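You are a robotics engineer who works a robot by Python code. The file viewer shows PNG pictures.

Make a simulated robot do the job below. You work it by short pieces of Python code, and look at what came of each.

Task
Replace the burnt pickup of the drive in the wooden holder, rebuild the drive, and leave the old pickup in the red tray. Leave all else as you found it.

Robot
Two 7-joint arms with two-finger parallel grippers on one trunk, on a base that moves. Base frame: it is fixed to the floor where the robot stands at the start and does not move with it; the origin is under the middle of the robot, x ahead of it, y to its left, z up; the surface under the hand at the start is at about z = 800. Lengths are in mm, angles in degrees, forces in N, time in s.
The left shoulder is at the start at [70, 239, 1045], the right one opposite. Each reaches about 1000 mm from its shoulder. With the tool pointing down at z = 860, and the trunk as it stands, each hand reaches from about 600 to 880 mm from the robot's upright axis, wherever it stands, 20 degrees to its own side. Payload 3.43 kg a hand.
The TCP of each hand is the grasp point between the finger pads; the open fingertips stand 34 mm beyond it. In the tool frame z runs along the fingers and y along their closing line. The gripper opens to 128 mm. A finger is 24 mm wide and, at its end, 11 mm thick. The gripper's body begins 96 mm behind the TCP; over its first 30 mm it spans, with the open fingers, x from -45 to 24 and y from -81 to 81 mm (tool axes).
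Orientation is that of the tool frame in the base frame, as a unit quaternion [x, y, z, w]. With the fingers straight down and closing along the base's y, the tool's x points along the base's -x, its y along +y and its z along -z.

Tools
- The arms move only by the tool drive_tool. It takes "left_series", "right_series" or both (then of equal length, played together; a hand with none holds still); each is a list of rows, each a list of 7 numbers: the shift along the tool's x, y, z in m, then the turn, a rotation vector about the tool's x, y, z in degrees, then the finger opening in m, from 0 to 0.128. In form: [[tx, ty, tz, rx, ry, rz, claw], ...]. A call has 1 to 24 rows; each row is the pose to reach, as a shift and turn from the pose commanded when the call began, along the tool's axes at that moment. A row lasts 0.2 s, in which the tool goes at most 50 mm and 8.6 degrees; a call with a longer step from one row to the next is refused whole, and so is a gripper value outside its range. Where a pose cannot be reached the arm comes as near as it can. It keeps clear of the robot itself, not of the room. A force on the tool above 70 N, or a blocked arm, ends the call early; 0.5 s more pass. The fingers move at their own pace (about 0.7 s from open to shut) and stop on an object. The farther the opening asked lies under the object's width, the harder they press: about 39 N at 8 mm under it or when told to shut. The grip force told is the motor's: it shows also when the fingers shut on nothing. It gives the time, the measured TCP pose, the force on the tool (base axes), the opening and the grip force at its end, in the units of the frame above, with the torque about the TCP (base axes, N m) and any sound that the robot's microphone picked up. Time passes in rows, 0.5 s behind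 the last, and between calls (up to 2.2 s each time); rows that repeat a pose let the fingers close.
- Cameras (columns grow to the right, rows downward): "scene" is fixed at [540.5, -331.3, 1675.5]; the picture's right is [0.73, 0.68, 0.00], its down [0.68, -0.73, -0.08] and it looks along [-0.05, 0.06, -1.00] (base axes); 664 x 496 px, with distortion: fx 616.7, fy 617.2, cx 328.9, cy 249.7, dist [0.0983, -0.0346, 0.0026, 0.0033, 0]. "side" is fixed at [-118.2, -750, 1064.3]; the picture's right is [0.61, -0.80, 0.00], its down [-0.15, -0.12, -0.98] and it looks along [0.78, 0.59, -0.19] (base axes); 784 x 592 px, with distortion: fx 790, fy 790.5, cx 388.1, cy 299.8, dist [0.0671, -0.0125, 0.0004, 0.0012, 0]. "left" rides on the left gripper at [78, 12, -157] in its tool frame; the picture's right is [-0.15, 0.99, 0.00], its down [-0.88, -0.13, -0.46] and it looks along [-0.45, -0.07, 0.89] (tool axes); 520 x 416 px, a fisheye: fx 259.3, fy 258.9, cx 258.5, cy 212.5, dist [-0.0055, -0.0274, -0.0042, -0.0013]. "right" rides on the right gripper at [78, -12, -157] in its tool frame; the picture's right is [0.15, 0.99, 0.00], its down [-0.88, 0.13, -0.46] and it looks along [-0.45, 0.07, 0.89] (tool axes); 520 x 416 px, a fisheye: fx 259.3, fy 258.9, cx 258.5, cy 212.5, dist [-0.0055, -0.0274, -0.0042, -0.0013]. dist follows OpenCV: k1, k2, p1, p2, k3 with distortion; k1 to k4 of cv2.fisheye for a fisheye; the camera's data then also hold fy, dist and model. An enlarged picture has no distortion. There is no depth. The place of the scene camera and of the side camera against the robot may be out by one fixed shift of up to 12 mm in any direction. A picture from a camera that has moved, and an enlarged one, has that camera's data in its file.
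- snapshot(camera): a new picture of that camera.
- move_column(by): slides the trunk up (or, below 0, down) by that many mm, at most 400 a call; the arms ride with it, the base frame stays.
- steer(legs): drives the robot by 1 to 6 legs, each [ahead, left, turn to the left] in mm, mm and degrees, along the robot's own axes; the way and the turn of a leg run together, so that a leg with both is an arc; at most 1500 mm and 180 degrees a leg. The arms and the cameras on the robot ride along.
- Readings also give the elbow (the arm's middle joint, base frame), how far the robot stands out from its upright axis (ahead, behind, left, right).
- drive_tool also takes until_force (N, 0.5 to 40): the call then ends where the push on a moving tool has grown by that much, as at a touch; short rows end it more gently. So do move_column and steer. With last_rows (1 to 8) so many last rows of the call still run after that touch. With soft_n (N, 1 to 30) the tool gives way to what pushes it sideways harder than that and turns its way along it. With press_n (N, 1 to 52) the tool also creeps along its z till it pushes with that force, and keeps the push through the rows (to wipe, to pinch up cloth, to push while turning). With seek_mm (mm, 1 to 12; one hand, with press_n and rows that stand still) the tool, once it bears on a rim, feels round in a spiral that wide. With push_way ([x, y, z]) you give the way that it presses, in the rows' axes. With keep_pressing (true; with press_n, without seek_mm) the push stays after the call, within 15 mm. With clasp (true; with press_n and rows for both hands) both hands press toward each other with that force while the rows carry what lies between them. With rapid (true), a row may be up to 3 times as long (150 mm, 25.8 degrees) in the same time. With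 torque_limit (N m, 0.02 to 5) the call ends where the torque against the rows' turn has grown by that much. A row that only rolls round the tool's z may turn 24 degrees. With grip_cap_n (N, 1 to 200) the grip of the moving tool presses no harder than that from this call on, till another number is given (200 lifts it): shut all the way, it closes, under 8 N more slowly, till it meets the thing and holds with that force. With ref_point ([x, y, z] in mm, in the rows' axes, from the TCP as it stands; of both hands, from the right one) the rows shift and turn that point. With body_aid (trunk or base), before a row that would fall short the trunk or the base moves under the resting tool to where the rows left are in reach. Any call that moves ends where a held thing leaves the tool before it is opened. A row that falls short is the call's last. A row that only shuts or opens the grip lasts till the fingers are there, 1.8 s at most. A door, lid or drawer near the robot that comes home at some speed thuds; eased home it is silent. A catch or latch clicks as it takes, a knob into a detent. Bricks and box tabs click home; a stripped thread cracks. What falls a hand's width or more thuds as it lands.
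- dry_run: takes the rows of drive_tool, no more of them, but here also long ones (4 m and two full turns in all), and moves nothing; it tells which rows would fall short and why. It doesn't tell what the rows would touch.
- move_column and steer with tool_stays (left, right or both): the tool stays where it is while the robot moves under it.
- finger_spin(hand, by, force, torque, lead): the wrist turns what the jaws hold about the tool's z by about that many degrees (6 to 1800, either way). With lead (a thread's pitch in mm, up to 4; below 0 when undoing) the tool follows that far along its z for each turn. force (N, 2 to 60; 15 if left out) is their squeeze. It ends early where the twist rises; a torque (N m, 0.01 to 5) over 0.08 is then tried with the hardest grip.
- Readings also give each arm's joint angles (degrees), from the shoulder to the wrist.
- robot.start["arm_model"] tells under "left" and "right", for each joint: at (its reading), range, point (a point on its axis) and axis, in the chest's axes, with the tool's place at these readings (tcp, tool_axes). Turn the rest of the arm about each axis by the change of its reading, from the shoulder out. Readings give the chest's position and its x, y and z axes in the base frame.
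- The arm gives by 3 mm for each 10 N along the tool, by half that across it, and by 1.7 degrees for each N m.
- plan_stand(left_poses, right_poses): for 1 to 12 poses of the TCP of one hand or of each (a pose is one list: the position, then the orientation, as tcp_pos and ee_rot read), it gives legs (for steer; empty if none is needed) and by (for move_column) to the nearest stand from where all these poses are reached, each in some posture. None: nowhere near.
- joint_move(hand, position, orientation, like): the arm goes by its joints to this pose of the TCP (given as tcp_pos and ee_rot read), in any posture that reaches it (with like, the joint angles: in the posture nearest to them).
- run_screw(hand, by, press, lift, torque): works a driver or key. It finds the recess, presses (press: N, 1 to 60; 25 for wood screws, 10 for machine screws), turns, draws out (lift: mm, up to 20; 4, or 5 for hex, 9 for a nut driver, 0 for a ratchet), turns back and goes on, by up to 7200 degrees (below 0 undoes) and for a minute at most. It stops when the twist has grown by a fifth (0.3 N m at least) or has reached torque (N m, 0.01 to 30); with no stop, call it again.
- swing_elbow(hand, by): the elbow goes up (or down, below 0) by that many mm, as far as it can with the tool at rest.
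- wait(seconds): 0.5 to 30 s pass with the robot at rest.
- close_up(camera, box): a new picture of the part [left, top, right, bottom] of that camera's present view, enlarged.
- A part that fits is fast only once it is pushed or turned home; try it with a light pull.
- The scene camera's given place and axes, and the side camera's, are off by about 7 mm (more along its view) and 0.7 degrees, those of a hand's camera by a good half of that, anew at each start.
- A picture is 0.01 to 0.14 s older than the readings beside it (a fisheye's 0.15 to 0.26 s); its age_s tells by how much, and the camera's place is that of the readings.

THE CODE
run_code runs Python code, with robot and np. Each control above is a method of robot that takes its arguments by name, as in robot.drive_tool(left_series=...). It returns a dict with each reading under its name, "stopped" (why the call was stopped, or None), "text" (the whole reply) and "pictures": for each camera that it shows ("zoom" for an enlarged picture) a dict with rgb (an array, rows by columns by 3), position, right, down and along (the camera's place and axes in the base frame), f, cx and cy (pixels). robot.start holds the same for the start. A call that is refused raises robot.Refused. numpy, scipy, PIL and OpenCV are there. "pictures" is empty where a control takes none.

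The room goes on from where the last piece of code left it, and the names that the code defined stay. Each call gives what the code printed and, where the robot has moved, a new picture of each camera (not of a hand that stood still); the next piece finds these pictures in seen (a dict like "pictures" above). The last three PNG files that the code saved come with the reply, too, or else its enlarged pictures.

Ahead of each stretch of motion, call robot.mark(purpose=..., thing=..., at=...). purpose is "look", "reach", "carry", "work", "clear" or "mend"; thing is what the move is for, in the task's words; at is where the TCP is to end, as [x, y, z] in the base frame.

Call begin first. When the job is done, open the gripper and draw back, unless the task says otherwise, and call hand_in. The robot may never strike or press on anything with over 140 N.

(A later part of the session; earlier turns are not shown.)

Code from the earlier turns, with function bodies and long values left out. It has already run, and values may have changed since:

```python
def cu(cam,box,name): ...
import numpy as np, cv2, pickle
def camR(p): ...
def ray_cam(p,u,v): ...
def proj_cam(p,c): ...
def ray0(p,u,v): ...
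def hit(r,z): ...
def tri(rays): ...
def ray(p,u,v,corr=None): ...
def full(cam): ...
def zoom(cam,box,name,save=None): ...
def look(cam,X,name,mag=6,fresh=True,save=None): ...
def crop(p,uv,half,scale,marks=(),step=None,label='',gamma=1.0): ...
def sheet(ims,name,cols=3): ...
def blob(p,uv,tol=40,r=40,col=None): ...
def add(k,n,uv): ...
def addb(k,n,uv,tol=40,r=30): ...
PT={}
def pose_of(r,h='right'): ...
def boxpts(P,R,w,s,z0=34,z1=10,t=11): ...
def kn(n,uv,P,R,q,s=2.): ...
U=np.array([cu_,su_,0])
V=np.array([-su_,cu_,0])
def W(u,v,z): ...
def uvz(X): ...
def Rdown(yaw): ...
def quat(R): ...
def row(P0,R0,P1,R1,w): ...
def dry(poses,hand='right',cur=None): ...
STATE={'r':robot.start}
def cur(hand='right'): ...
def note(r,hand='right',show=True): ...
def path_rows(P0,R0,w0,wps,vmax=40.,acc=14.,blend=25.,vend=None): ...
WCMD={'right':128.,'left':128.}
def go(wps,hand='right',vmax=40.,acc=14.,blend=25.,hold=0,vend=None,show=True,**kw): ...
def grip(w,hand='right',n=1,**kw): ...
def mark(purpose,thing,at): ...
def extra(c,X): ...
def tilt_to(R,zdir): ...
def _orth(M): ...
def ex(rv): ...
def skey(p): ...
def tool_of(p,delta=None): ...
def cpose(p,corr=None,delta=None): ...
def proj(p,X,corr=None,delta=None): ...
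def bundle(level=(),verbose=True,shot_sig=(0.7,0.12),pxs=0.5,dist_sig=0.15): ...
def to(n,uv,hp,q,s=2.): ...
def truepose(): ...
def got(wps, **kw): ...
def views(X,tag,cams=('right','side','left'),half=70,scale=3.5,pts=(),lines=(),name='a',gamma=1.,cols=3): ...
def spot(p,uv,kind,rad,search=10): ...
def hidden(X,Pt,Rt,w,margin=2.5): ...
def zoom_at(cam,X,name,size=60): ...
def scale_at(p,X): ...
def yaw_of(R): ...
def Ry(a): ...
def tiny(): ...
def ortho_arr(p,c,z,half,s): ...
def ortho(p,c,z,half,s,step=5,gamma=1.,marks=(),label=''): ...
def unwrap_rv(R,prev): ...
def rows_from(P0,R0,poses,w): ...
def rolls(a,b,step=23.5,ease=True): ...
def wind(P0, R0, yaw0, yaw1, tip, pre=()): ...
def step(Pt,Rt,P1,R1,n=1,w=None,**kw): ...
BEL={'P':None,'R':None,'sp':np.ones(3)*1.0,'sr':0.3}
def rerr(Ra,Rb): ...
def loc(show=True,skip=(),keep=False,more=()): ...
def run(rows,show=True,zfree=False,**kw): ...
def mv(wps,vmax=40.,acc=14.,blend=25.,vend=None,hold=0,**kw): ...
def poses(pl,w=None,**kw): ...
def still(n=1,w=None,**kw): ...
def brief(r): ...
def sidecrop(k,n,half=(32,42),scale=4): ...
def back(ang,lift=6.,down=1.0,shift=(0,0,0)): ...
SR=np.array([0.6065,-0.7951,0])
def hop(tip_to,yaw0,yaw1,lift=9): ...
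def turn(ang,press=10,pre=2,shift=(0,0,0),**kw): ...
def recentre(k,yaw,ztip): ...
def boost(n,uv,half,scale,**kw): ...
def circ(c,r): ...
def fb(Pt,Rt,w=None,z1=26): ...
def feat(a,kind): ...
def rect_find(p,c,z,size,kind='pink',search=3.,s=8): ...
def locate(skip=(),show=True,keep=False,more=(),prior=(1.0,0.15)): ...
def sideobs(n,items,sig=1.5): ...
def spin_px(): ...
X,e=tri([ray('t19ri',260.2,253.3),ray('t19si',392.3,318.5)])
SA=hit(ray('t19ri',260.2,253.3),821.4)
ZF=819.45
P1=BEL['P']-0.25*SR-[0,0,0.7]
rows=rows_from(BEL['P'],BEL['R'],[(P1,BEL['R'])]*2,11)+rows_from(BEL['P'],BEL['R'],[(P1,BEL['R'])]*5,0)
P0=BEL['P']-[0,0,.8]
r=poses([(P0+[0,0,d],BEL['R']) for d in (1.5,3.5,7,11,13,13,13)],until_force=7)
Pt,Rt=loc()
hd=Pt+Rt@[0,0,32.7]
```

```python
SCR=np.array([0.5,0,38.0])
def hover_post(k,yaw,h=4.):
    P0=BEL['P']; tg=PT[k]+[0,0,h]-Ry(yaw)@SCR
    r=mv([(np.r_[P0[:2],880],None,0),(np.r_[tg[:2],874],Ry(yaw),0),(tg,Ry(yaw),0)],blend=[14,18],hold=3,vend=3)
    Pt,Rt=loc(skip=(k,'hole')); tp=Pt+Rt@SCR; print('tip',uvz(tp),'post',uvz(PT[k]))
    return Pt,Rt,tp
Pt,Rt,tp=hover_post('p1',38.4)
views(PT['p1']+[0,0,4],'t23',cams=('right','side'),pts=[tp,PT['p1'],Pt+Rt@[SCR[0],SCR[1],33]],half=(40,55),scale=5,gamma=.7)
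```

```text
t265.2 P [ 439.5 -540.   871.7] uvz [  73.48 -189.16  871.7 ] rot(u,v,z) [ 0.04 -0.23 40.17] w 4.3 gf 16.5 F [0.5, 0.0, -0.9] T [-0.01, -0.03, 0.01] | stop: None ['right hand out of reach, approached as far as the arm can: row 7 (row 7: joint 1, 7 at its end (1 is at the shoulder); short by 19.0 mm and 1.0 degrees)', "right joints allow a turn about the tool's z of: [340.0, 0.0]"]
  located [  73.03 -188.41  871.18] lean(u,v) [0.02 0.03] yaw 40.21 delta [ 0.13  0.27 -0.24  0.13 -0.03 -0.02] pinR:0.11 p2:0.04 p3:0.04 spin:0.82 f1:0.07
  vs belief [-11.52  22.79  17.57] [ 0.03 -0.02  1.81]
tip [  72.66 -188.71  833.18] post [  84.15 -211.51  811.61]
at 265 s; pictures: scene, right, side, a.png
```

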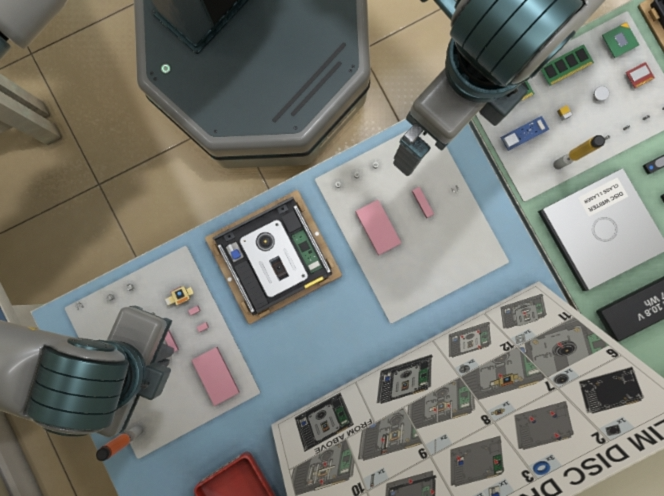

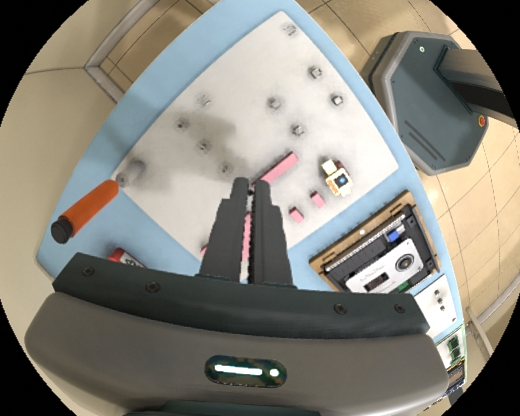

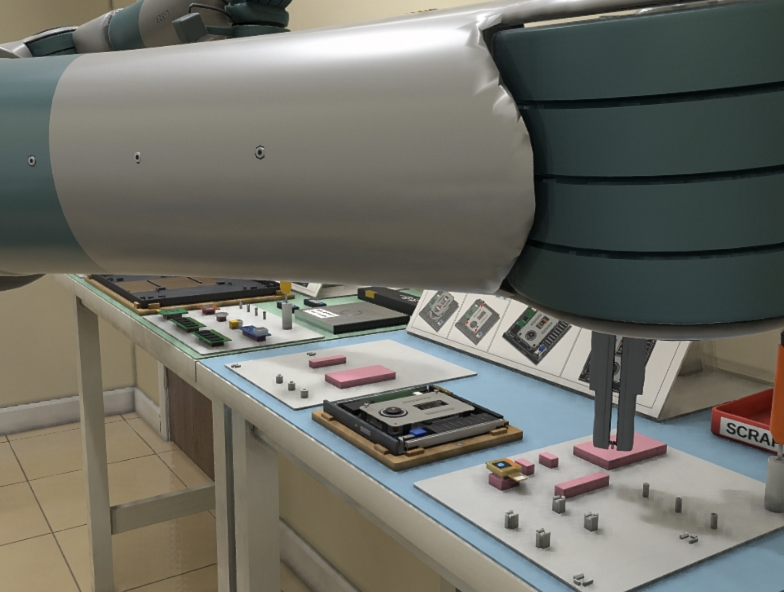

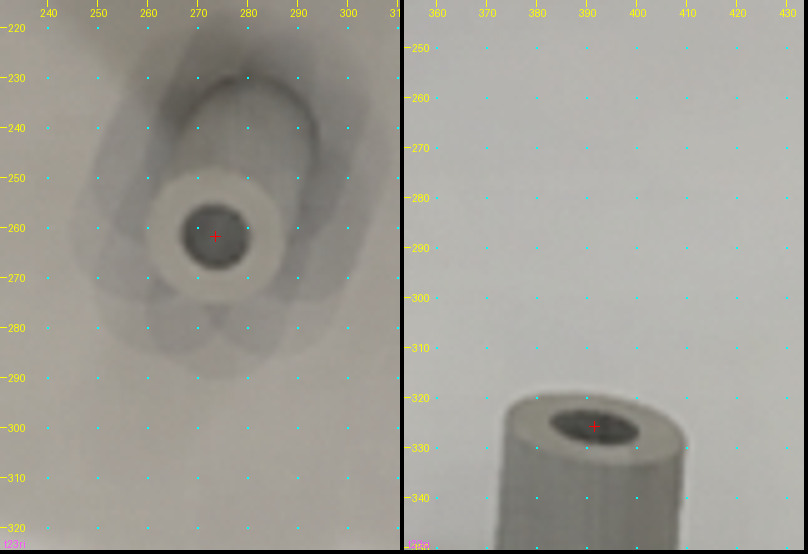

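```python
print(r['right_joint angles'] , STATE['r']['right_joint angles'],STATE['r']['right_elbow'])
mark('mend','near right screw to its post',PT['p1']+[0,0,42])
tg=PT['p1']+[0,0,4]-Ry(0)@SCR
r=mv([(np.r_[(BEL['P'][:2]+tg[:2])/2,868],Ry(10),0),(np.r_[tg[:2],862],Ry(0),0),(tg,Ry(0),0)],blend=[8,5],hold=3,vend=3)
print(r['right_joint angles'],r['right_elbow'])
Pt,Rt=loc(skip=('p1','hole')); tp=Pt+Rt@SCR; print('tip',uvz(tp),'post',uvz(PT['p1']))
views(PT['p1']+[0,0,4],'t24',cams=('right','side'),pts=[tp,PT['p1'],Pt+Rt@[SCR[0],SCR[1],33]],lines=fb(Pt,Rt),half=(90,70),scale=4,gamma=.7)
```

```text
[-44.1, 113.1, 46.4, 134.9, -78.4, 78.5, -156.3] [-61.8, 93.6, 71.3, 114.4, -84.7, 97.6, -172.0] [124.3, -665.2, 1062.8]
t267.7 P [ 440.6 -564.   854.7] uvz [  82.77 -211.31  854.7 ] rot(u,v,z) [ 0.15 -0.21  0.09] w 4.3 gf 16.7 F [-0.4, 0.7, -0.2] T [-0.03, 0.05, 0.03] | stop: None ["right joints allow a turn about the tool's z of: [300.0, -30.0]"]
[-51.6, 92.4, 58.0, 111.4, -86.6, 95.1, -136.5] [115.0, -666.6, 1061.4]
  located [  83.88 -211.64  854.  ] lean(u,v) [0.06 0.01] yaw 0.10 delta [-0.13  0.85 -0.57  0.04 -0.04 -0.01] pinR:0.15 p2:0.02 p3:0.04 spin:0.60 w2:0.03 w3:0.04 f1:0.08 f2:0.06 f3:0.07
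  vs belief [-0.77 -0.14  0.39] [ 0.01 -0.06  0.1 ]
tip [  83.41 -211.64  816.  ] post [  84.15 -211.51  811.61]
at 268 s; pictures: scene, right, side, a.png
```

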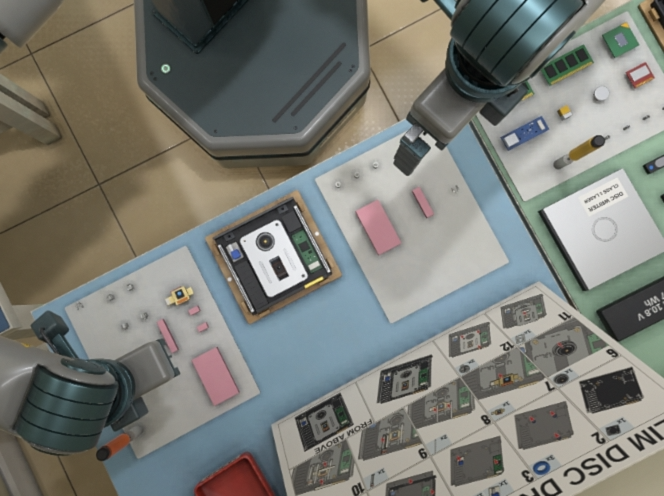

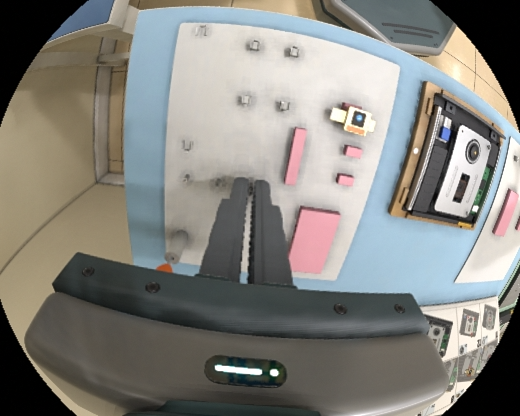

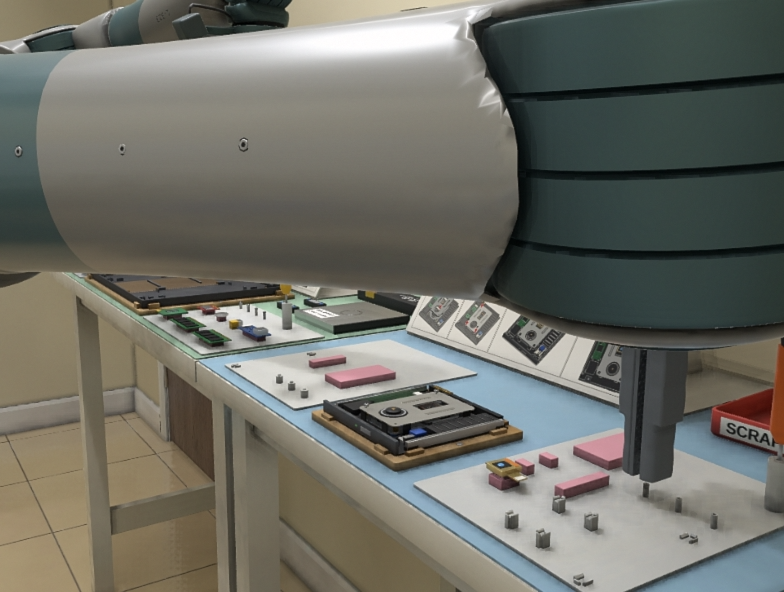

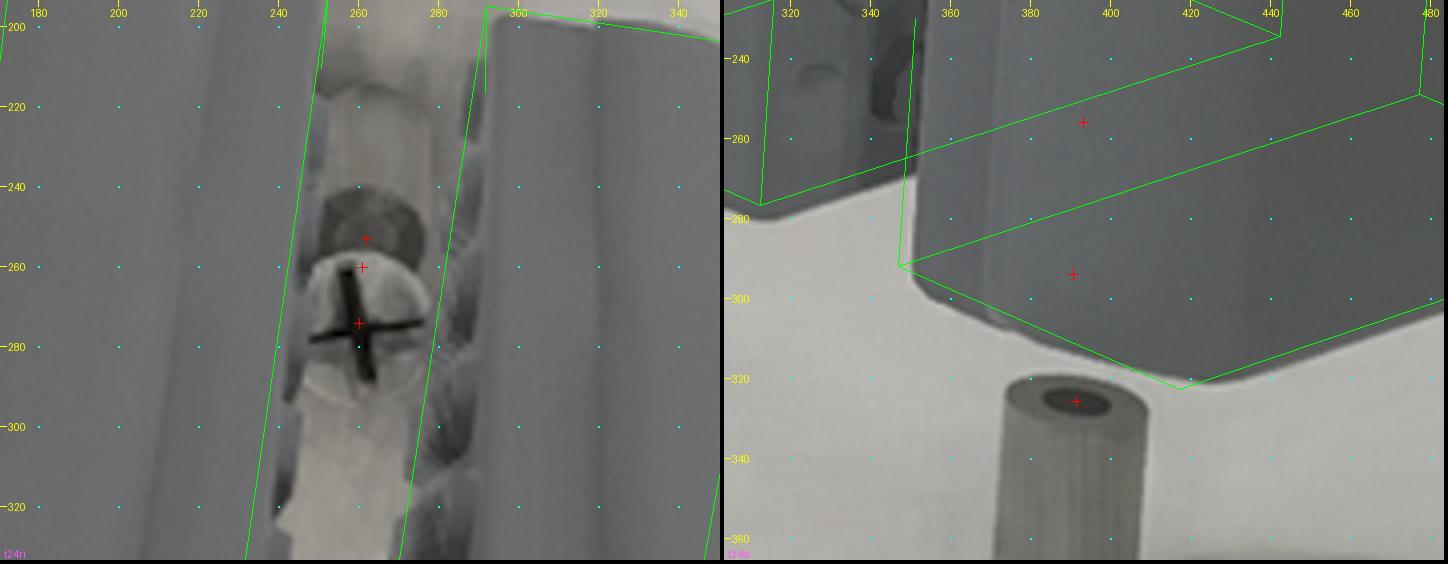

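```python
BEL['P']=BEL['P']+0.2*U-0.04*V-[0,0,.4]
tg=PT['p1']+[0,0,1.0]-Ry(0)@SCR
r=poses([(tg+[0,0,1.5],Ry(0))]+[(tg,Ry(0))]*3)
Pt,Rt=loc(skip=('p1','hole')); tp=Pt+Rt@SCR; print('tip',uvz(tp),'post',uvz(PT['p1']))
views(PT['p1']+[0,0,4],'t25',cams=('right','side'),pts=[tp,PT['p1'],Pt+Rt@[SCR[0],SCR[1],33]],lines=fb(Pt,Rt),half=(90,60),scale=4,gamma=.7)
```

```text
t268.6 P [ 441.3 -565.2  850.8] uvz [  83.84 -212.2   850.8 ] rot(u,v,z) [ 0.15 -0.21  0.09] w 4.3 gf 16.6 F [-0.5, 1.4, -0.3] T [0.02, -0.01, 0.01] | stop: None ["right joints allow a turn about the tool's z of: [300.0, -30.0]"]
  located [  84.53 -211.91  851.14] lean(u,v) [0.05 0.02] yaw 0.13 delta [-0.83  0.25 -1.75  0.13  0.07  0.01] pinR:0.14 p3:0.11 spin:0.49 w2:0.05 w3:0.01 f1:0.05 f2:0.07 f3:0.07
  vs belief [-0.13 -0.41  0.54] [ 0.02 -0.05  0.13]
tip [  84.06 -211.9   813.14] post [  84.15 -211.51  811.61]
at 269 s; pictures: scene, side, a.png
```

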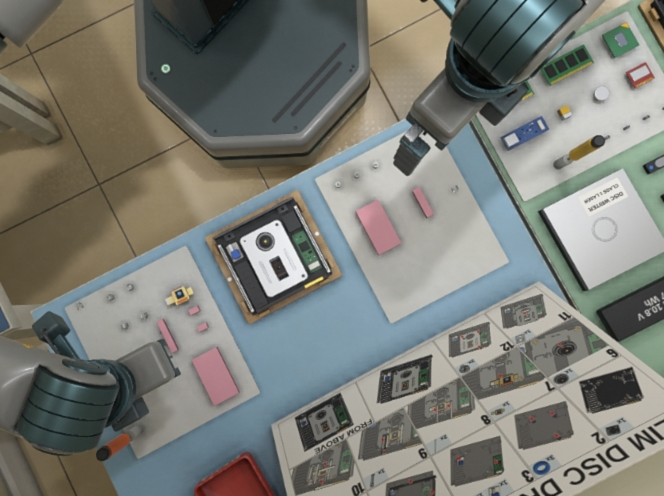

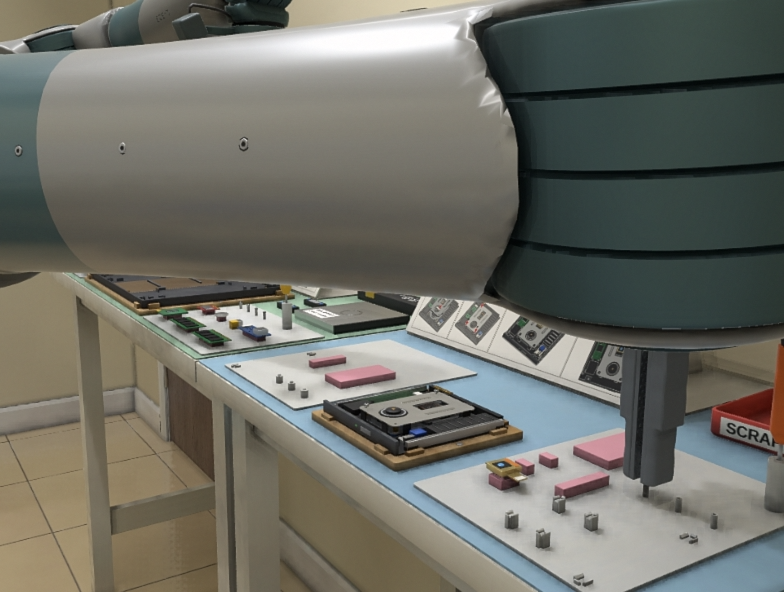

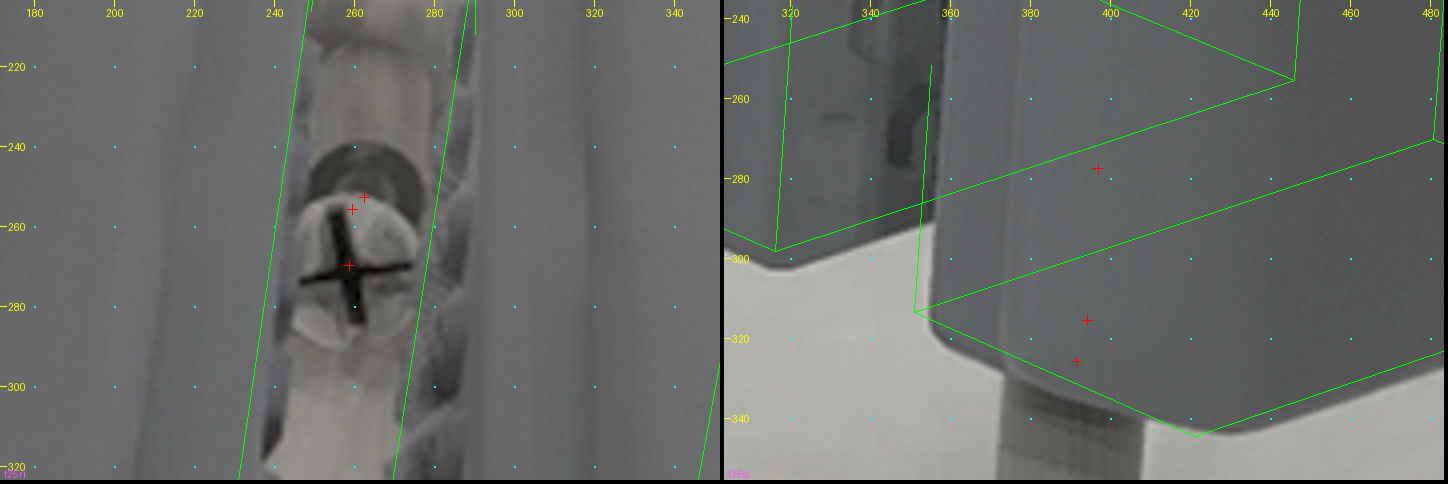

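```python
BEL['P']=BEL['P']+0.17*U-[0,0,.4]
tg=PT['p1']+[0,0,0.4]-Ry(0)@SCR
R0=BEL['R']
r=poses([(tg,R0)]*3)
Pt,Rt=loc(skip=('p1','hole')); tp=Pt+Rt@SCR; print('tip',uvz(tp),'post',uvz(PT['p1']))
off=uvz(tp)+[0.17,0,-.4]-uvz(PT['p1']); print(off)
if np.hypot(*off[:2])<0.3:
    P0=BEL['P']-0.7*(off[0]*U+off[1]*V)
    r=poses([(P0-[0,0,d],BEL['R']) for d in np.arange(0.6,5.0,0.6)]+[(P0-[0,0,4.8],BEL['R'])]*2,until_force=2.5)
    Pt,Rt=loc(skip=('p1','hole')); tp=Pt+Rt@SCR; print('tip',uvz(tp))
views(PT['p1']+[0,0,2],'t26',cams=('right','side'),pts=[tp,PT['p1'],Pt+Rt@[SCR[0],SCR[1],33]],lines=fb(Pt,Rt),half=(60,60),scale=4,gamma=.7)
```

```text
t269.4 P [ 442.1 -563.4  850.2] uvz [  83.97 -210.23  850.2 ] rot(u,v,z) [ 0.15 -0.21  0.09] w 4.3 gf 17.0 F [0.6, -0.5, -0.2] T [0.01, -0.01, -0.01] | stop: None ["right joints allow a turn about the tool's z of: [300.0, -30.0]"]
  located [  85.06 -211.18  850.55] lean(u,v) [0.08 0.03] yaw 0.12 delta [-1.4   0.82 -1.51  0.09 -0.07  0.05] pinR:0.14 p3:0.10 spin:0.48 w2:0.06 w3:0.04 f1:0.05 f2:0.14 f3:0.04
  vs belief [0.41 0.32 0.55] [ 0.01 -0.04 -0.01]
tip [  84.62 -211.16  812.55] post [  84.15 -211.51  811.61]
[0.64 0.34 0.55]
at 269 s; pictures: scene, side, a.png
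```

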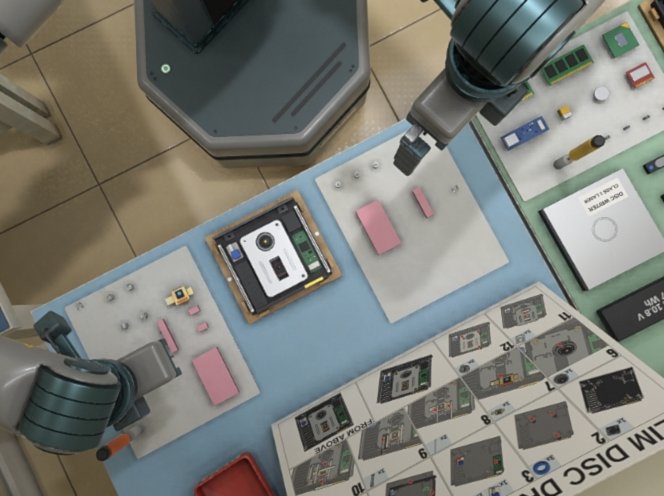

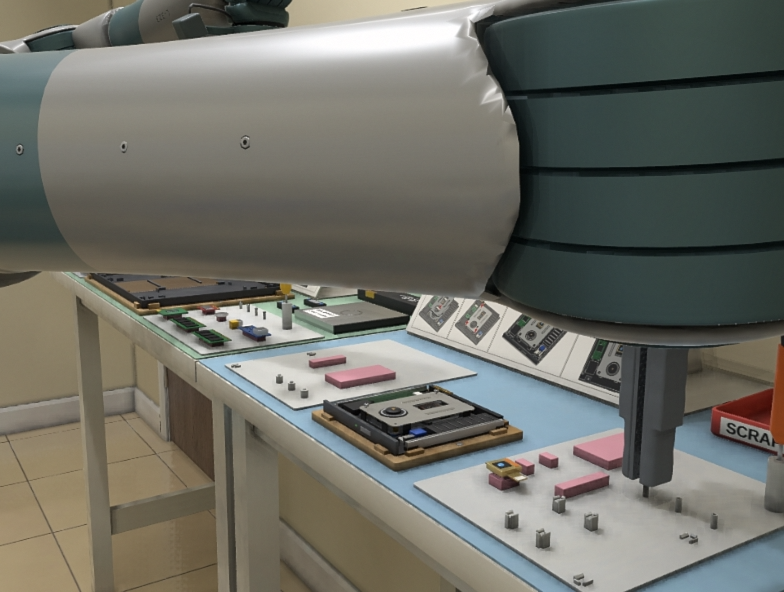

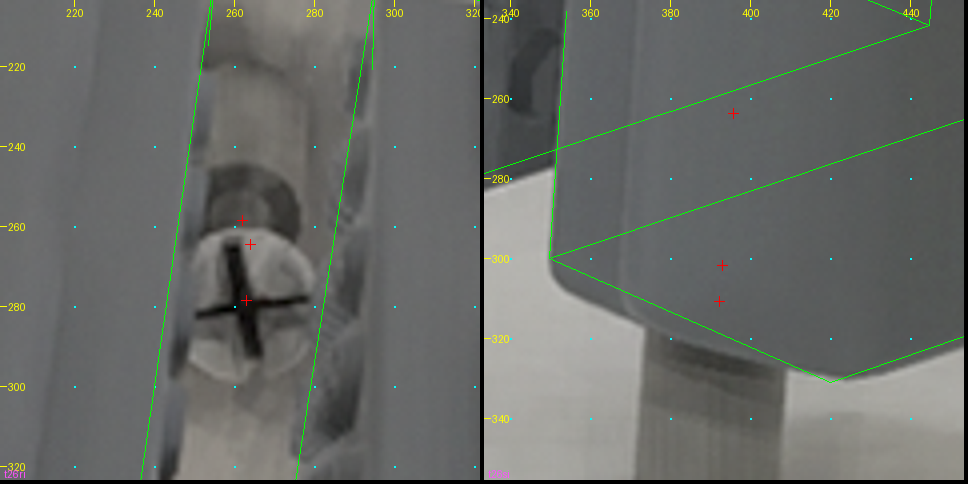

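```python
P0=BEL['P']-0.42*U-0.28*V; R0=BEL['R']
r=poses([(P0,R0)]+[(P0-[0,0,d],R0) for d in np.arange(0.5,5.1,0.5)]+[(P0-[0,0,5],R0)]*2,until_force=2.)
Pt,Rt=loc(skip=('p1','hole')); tp=Pt+Rt@SCR; print('tip',uvz(tp),'post',uvz(PT['p1']))
views(PT['p1']+[0,0,2],'t27',cams=('right','side'),pts=[tp,PT['p1'],Pt+Rt@[SCR[0],SCR[1],33]],lines=fb(Pt,Rt),half=(60,60),scale=4,gamma=.7)
```

```text
t271.9 P [ 442.2 -565.6  849.5] uvz [  84.82 -212.26  849.5 ] rot(u,v,z) [ 0.02 -0.11  0.09] w 4.3 gf 16.3 F [-1.4, -0.8, -0.7] T [0.0, 0.01, 0.0] | stop: stopped in row 10 (right hand): the force on the tool changed by as much as was asked; the commanded pose now lies on the row's line, as far along as the tool got ["right joints allow a turn about the tool's z of: [300.0, -30.0]", "stopped in row 10 (right hand): the force on the tool changed by as much as was asked; the commanded pose now lies on the row's line, as far along as the tool got"]
  located [  84.46 -211.42  847.24] lean(u,v) [ 0.08 -0.03] yaw 0.14 delta [ 0.58  0.55 -1.36  0.01 -0.16  0.  ] pinR:0.13 p3:0.03 spin:0.43 w2:0.02 w3:0.05 f1:0.04 f2:0.06 f3:0.05
  vs belief [-0.19  0.05 -2.26] [-0.06  0.01  0.01]
tip [  84.01 -211.44  809.24] post [  84.15 -211.51  811.61]
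at 272 s; pictures: scene, side, a.png
```

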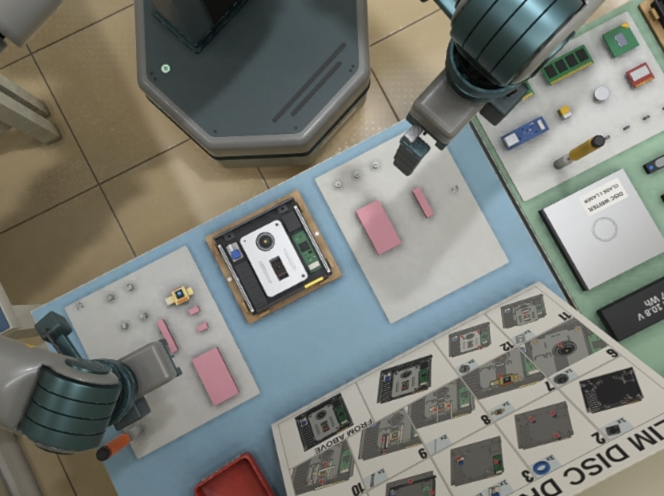

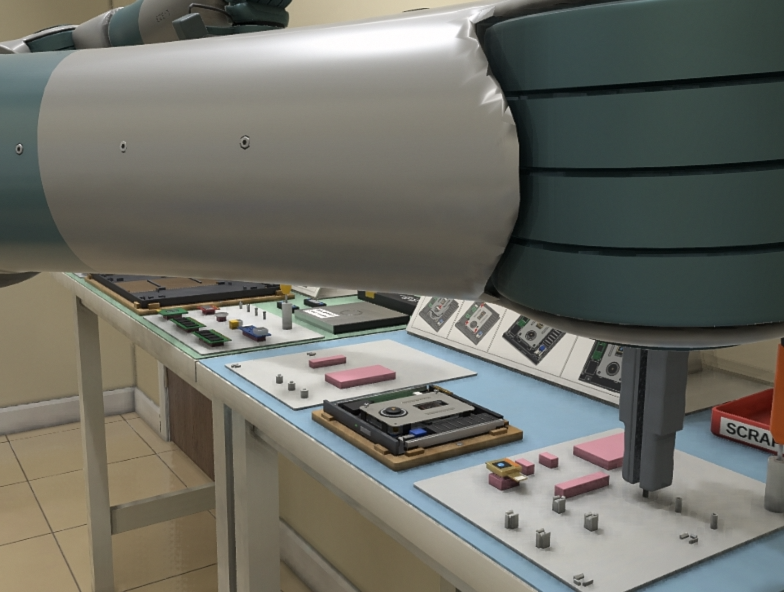

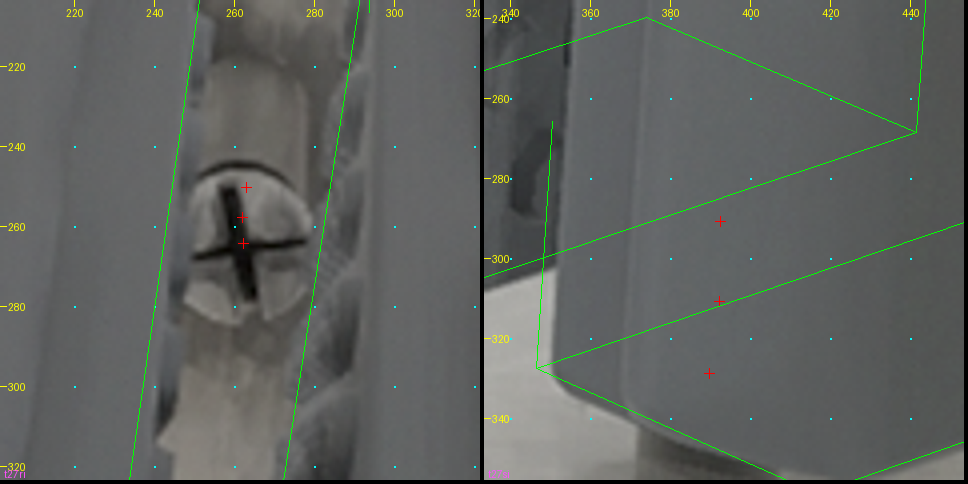

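```python
P0=BEL['P']-0.15*U; R0=BEL['R']
rows=rows_from(BEL['P'],R0,[(P0-[0,0,.5],R0),(P0-[0,0,.9],R0),(P0-[0,0,.9],R0)],0)+rows_from(BEL['P'],R0,[(P0-[0,0,.9],R0)]*3,12)
mark('clear','near right screw',P0+[0,0,20])
r=run(rows)
def to_screw(k,yaw):
    P0=BEL['P']; hov=np.r_[PT[k][:2],827+34]
    mark('reach',{'sB':'near left','sC':'far'}[k]+' screw of the cover',PT[k]+[0,0,34])
    r=mv([(np.r_[P0[:2],882],None,12),(np.r_[hov[:2],882],Ry(yaw),12),(hov,Ry(yaw),12)],blend=[16,18],hold=3,vend=3)
    return loc()
Pt,Rt=to_screw('sB',-30)
views(PT['sB']+[0,0,2],'t28',cams=('right','side'),pts=[PT['sB']+[0,0,1.8]],lines=fb(Pt,Rt),half=(100,70),scale=3,gamma=.7)
sheet([sidecrop('p1','x',scale=3)],'b')
```

```text
t273.3 P [ 441.6 -563.5  847. ] uvz [  83.53 -210.5   847.  ] rot(u,v,z) [ 0.13 -0.09  0.09] w 12.2 gf 0.0 F [1.0, -0.7, 0.5] T [-0.01, -0.02, -0.02] | stop: None ["right joints allow a turn about the tool's z of: [300.0, -30.0]"]
t276.2 P [ 431.7 -309.8  862.7] uvz [-13.07  24.3  862.7 ] rot(u,v,z) [  0.07   0.25 -30.28] w 12.2 gf 0.0 F [0.0, 0.2, 0.3] T [-0.03, -0.02, -0.01] | stop: None ["right joints allow a turn about the tool's z of: [250.0, -110.0]"]
  located [-13.02  25.86 862.92] lean(u,v) [-0.16  0.11] yaw -30.10 delta [ 1.13  1.05 -0.19 -0.05 -0.15 -0.21] pinL:0.04 f5:0.12
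  vs belief [0.98 0.89 1.92] [ 0.11  0.16 -0.1 ]
at 276 s; pictures: scene, right, side, a.png, b.png
```

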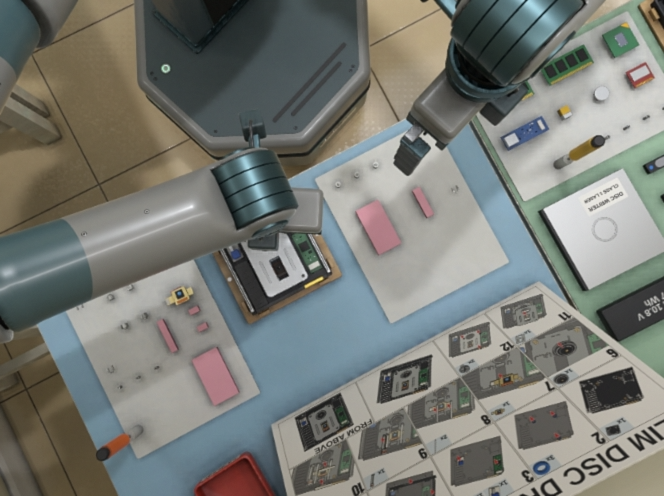

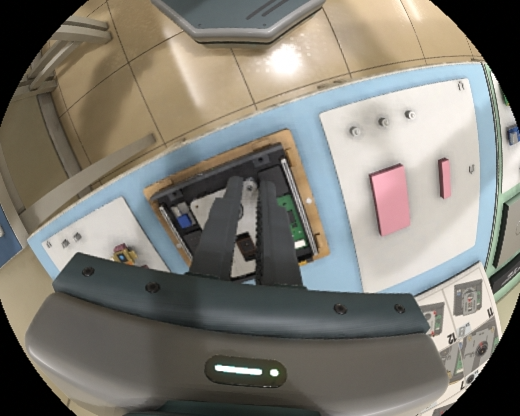

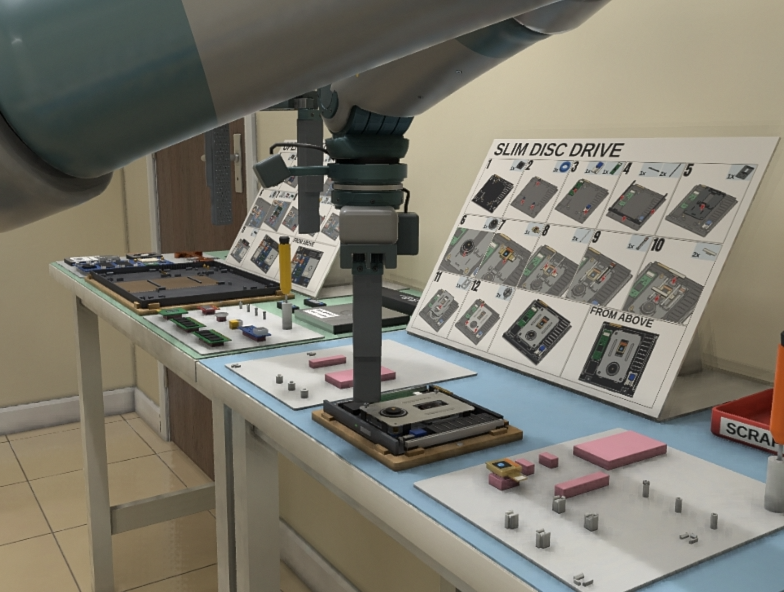

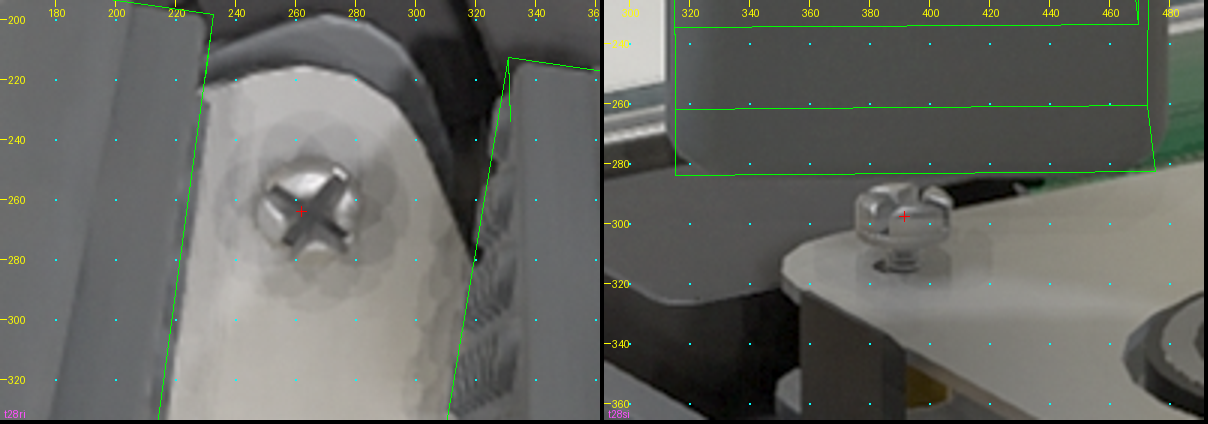

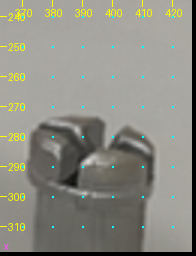

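```python
def pick_screw(X,yaw,zf=819.8):
    R1=Ry(yaw); tg=np.r_[X[:2],zf+34]
    r=poses([(tg+[0,0,4.5],R1),(tg+[0,0,1.5],R1),(tg,R1),(tg,R1),(tg,R1)],w=10)
    Pt,Rt=loc(); d=tg-Pt; print('left to go',np.array([d@U,d@V,d[2]]))
    return d
SB=hit(ray('t28ri',263.8,263.3),821.4); print(uvz(SB))
d=pick_screw(SB,-30)
Pt,Rt=BEL['P'],BEL['R']
views(SB,'t29',cams=('right','side'),pts=[SB,Pt+Rt@[0,0,32.5]],lines=fb(Pt,Rt),half=(100,70),scale=3,gamma=.7)
```

```text
[-14.04  25.24 821.4 ]
t277.9 P [ 431.2 -309.6  854.9] uvz [-13.61  24.31 854.9 ] rot(u,v,z) [  0.02  -0.11 -30.18] w 12.2 gf 0.0 F [1.1, 0.3, -0.1] T [-0.01, -0.01, 0.01] | stop: None ["right joints allow a turn about the tool's z of: [240.0, -110.0]"]
  located [-13.25  24.79 854.37] lean(u,v) [ 0.1  -0.05] yaw -30.11 delta [ 0.32  0.46  0.11 -0.1  -0.03 -0.04] pinL:0.18 f5:0.12
  vs belief [ 0.79 -0.45  0.57] [-0.05 -0.1  -0.11]
left to go [-0.79  0.45 -0.57]
at 278 s; pictures: scene, right, side, a.png
```

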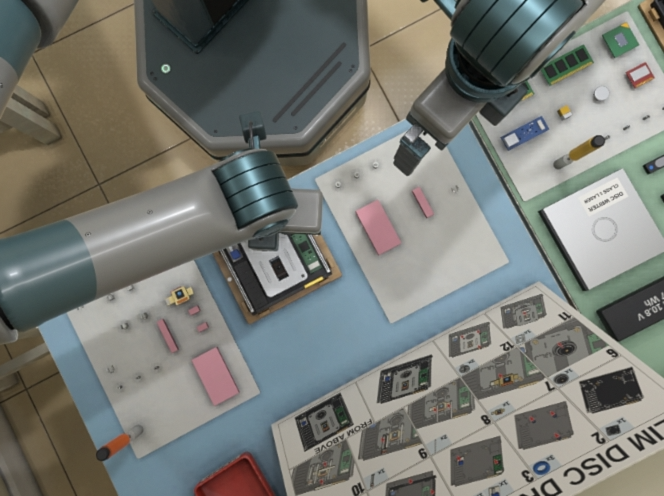

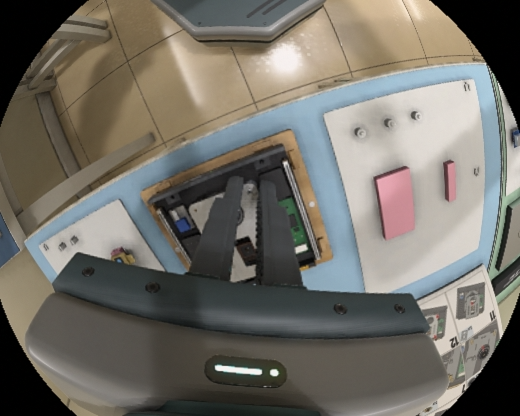

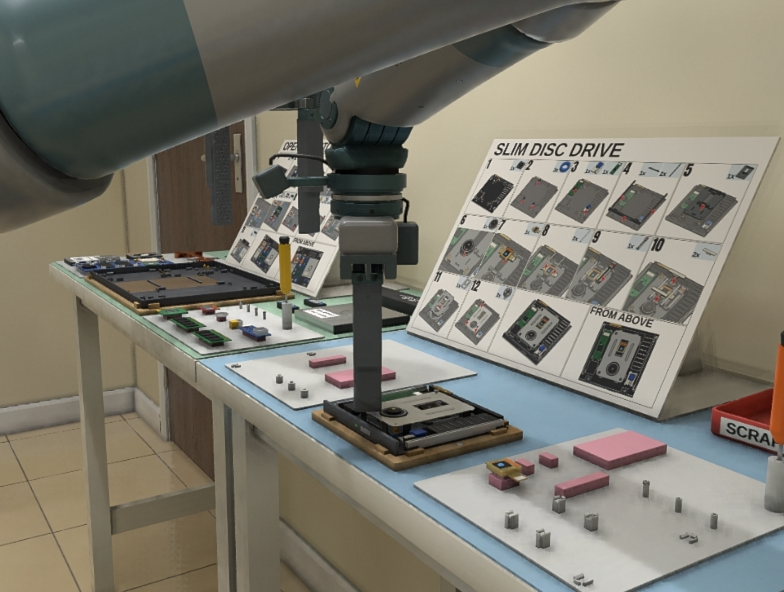

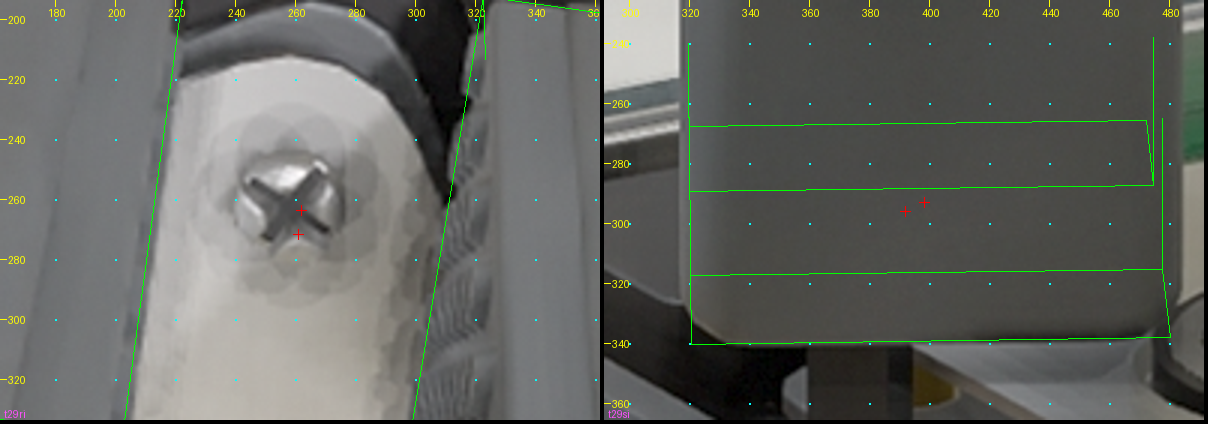

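```python
def in_tool(n,uv,zt):
    Pt,Rt=tool_of(n); o,d=ray(n,*uv); o=Rt.T@(o-Pt); d=Rt.T@d; return o+d*(zt-o[2])/d[2]
def pinch_lift(q,dz,cap=14,lift=13):
    R0=BEL['R']; P1=BEL['P']+R0@[q[0],q[1],0]-[0,0,dz]
    rows=rows_from(BEL['P'],R0,[(P1,R0)]*2,WCMD['right'])+rows_from(BEL['P'],R0,[(P1,R0)]*5,0)
    r=run(rows,grip_cap_n=cap)
    if not 3.5<r['right_grip_width']<5.2: print('no screw?'); return
    Pg,_=loc(); P0=BEL['P']
    r=poses([(P0+[0,0,d],BEL['R']) for d in (1.5,3.5,7,11,lift,lift,lift)],until_force=7)
    return Pg
q=in_tool('t29ri',(258.3,261.3),Pt[2]-821.4); print(q)
mark('carry','near left screw to its post',PT['p2']+[0,0,34])
Pg=pinch_lift(q*0.85,0.4)
Pt,Rt=loc(); hd=Pt+Rt@[0,0,Pg[2]-821.4]
views(hd,'t30',cams=('right','side','left'),pts=[hd],lines=fb(Pt,Rt),half=(50,60),scale=4,gamma=.7)
```

```text
[ 1.24 -0.54 32.97]
t280.0 P [ 430.7 -308.8  854.4] uvz [-14.35  24.89 854.4 ] rot(u,v,z) [  0.     0.   -30.18] w 4.3 gf 11.7 F [-0.6, -0.8, 3.7] T [0.02, 0.03, -0.02] | stop: None ["right joints allow a turn about the tool's z of: [240.0, -110.0]"]
  located [-14.48  24.73 853.97] lean(u,v) [ 0.05 -0.06] yaw -30.05 delta [ 1.18  0.12 -0.25  0.04 -0.13 -0.03] pinL:0.10 f5:0.28
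  vs belief [-0.08 -0.19  0.  ] [-0.01  0.05  0.05]
t281.6 P [ 430.4 -307.8  865.8] uvz [-14.98  25.73 865.8 ] rot(u,v,z) [  0.     0.   -30.18] w 4.3 gf 12.0 F [0.3, -0.5, 0.0] T [0.02, -0.03, -0.03] | stop: None ["right joints allow a turn about the tool's z of: [250.0, -110.0]"]
  located [-15.29  25.25 866.24] lean(u,v) [-0.03 -0.05] yaw -29.99 delta [-0.35  1.71 -1.46  0.02 -0.08 -0.04] pinL:0.05 f5:0.17
  vs belief [-0.82  0.52 -0.73] [0.01 0.08 0.07]
at 282 s; pictures: scene, right, side, a.png
```

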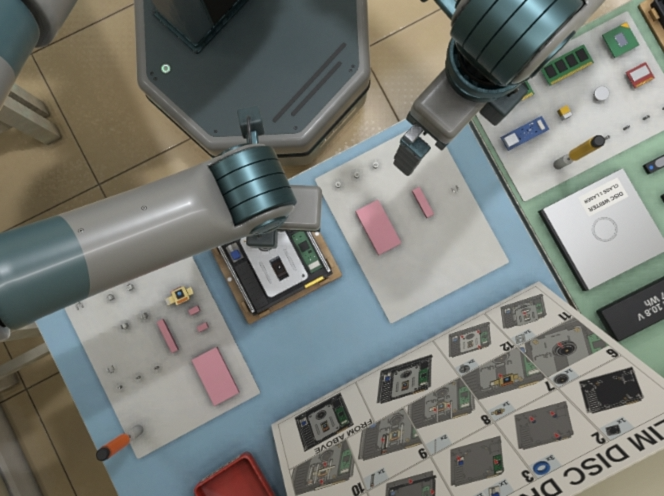

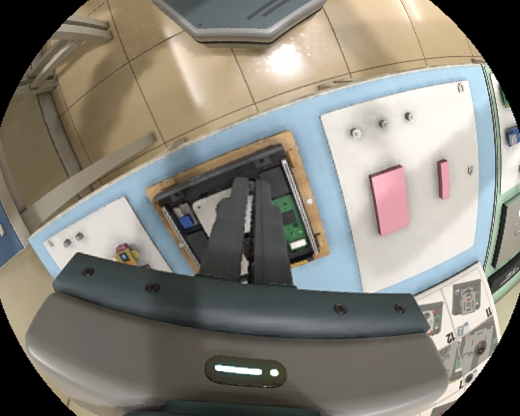

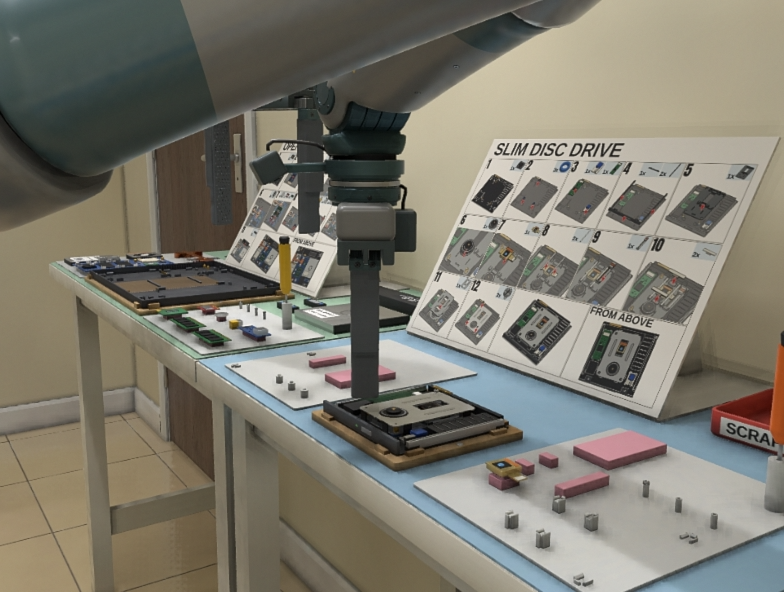

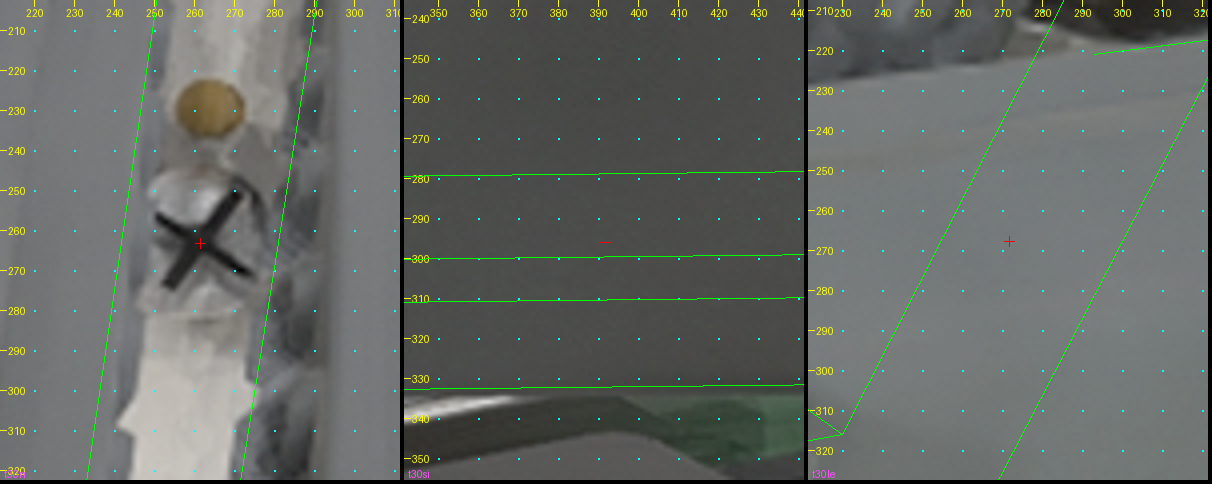

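```python
def rayfix(Pt,Rt,dz=0.3):
    return Pt+Rt@np.array([-0.41*dz,0.03*dz,dz])
def set_screw(target,yaw,skip,transit=882):
    P0=BEL['P']; R1=Ry(yaw); tg=target+[0,0,3.5]-R1@SCR
    r=mv([(np.r_[P0[:2],transit],None,0),(np.r_[tg[:2],transit-6],R1,0),(tg,R1,0)],blend=[14,16],hold=3,vend=3)
    if r['stopped']: return
    Pt,Rt=loc(skip=skip); BEL['P']=rayfix(Pt,Rt); print('   tip off',uvz(BEL['P']+Rt@SCR)-uvz(target))
    tg=target+[0,0,0.7]-Rt@SCR
    r=poses([(tg+[0,0,1.5],Rt)]+[(tg,Rt)]*3,show=False)
    Pt,Rt=loc(skip=skip); BEL['P']=rayfix(Pt,Rt); off=uvz(BEL['P']+Rt@SCR)-uvz(target); print('   tip off',off)
    return off
def sink_screw(off,depth,gain=0.65,uf=3.):
    R0=BEL['R']; P0=BEL['P']-gain*(off[0]*U+off[1]*V); D=off[2]+depth
    r=poses([(P0,R0)]+[(P0-[0,0,d],R0) for d in np.linspace(0,D,9)[1:]]+[(P0-[0,0,D],R0)]*2,until_force=uf)
    return r
SCR=np.array([0.05,0,37.6])
off=set_screw(PT['p2'],-30,('p1','p2','hole'))
Pt,Rt=BEL['P'],BEL['R']; tp=Pt+Rt@SCR
views(PT['p2']+[0,0,3],'t31',cams=('right','side'),pts=[tp,PT['p2'],Pt+Rt@(SCR-[0,0,5])],lines=fb(Pt,Rt),half=(90,60),scale=3,gamma=.7)
```

```text
t284.5 P [ 430.2 -592.8  852.2] uvz [  82.91 -241.93  852.2 ] rot(u,v,z) [  0.     0.   -30.18] w 4.3 gf 11.6 F [-0.4, -0.1, 0.4] T [0.02, 0.0, -0.01] | stop: None ["right joints allow a turn about the tool's z of: [280.0, -60.0]"]
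  located [  82.74 -240.81  851.97] lean(u,v) [-0.03 -0.02] yaw -30.06 delta [ 0.79  0.96 -0.5  -0.05 -0.07 -0.12] pinR:0.03 f1:0.05 f2:0.04 f3:0.02
  vs belief [-1.49 -1.32 -0.72] [-0.02  0.03 -0.06]
   tip off [-1.39 -1.39  2.48]
  located [  84.33 -238.84  850.23] lean(u,v) [-0.03  0.07] yaw -30.15 delta [ 1.09  1.25 -1.2  -0.1   0.02 -0.01] pinR:0.02 f1:0.14 f2:0.12 f3:0.07
  vs belief [0.09 0.65 0.34] [ 0.09  0.   -0.09]
   tip off [0.2  0.65 0.74]
at 285 s; pictures: scene, right, side, a.png
```

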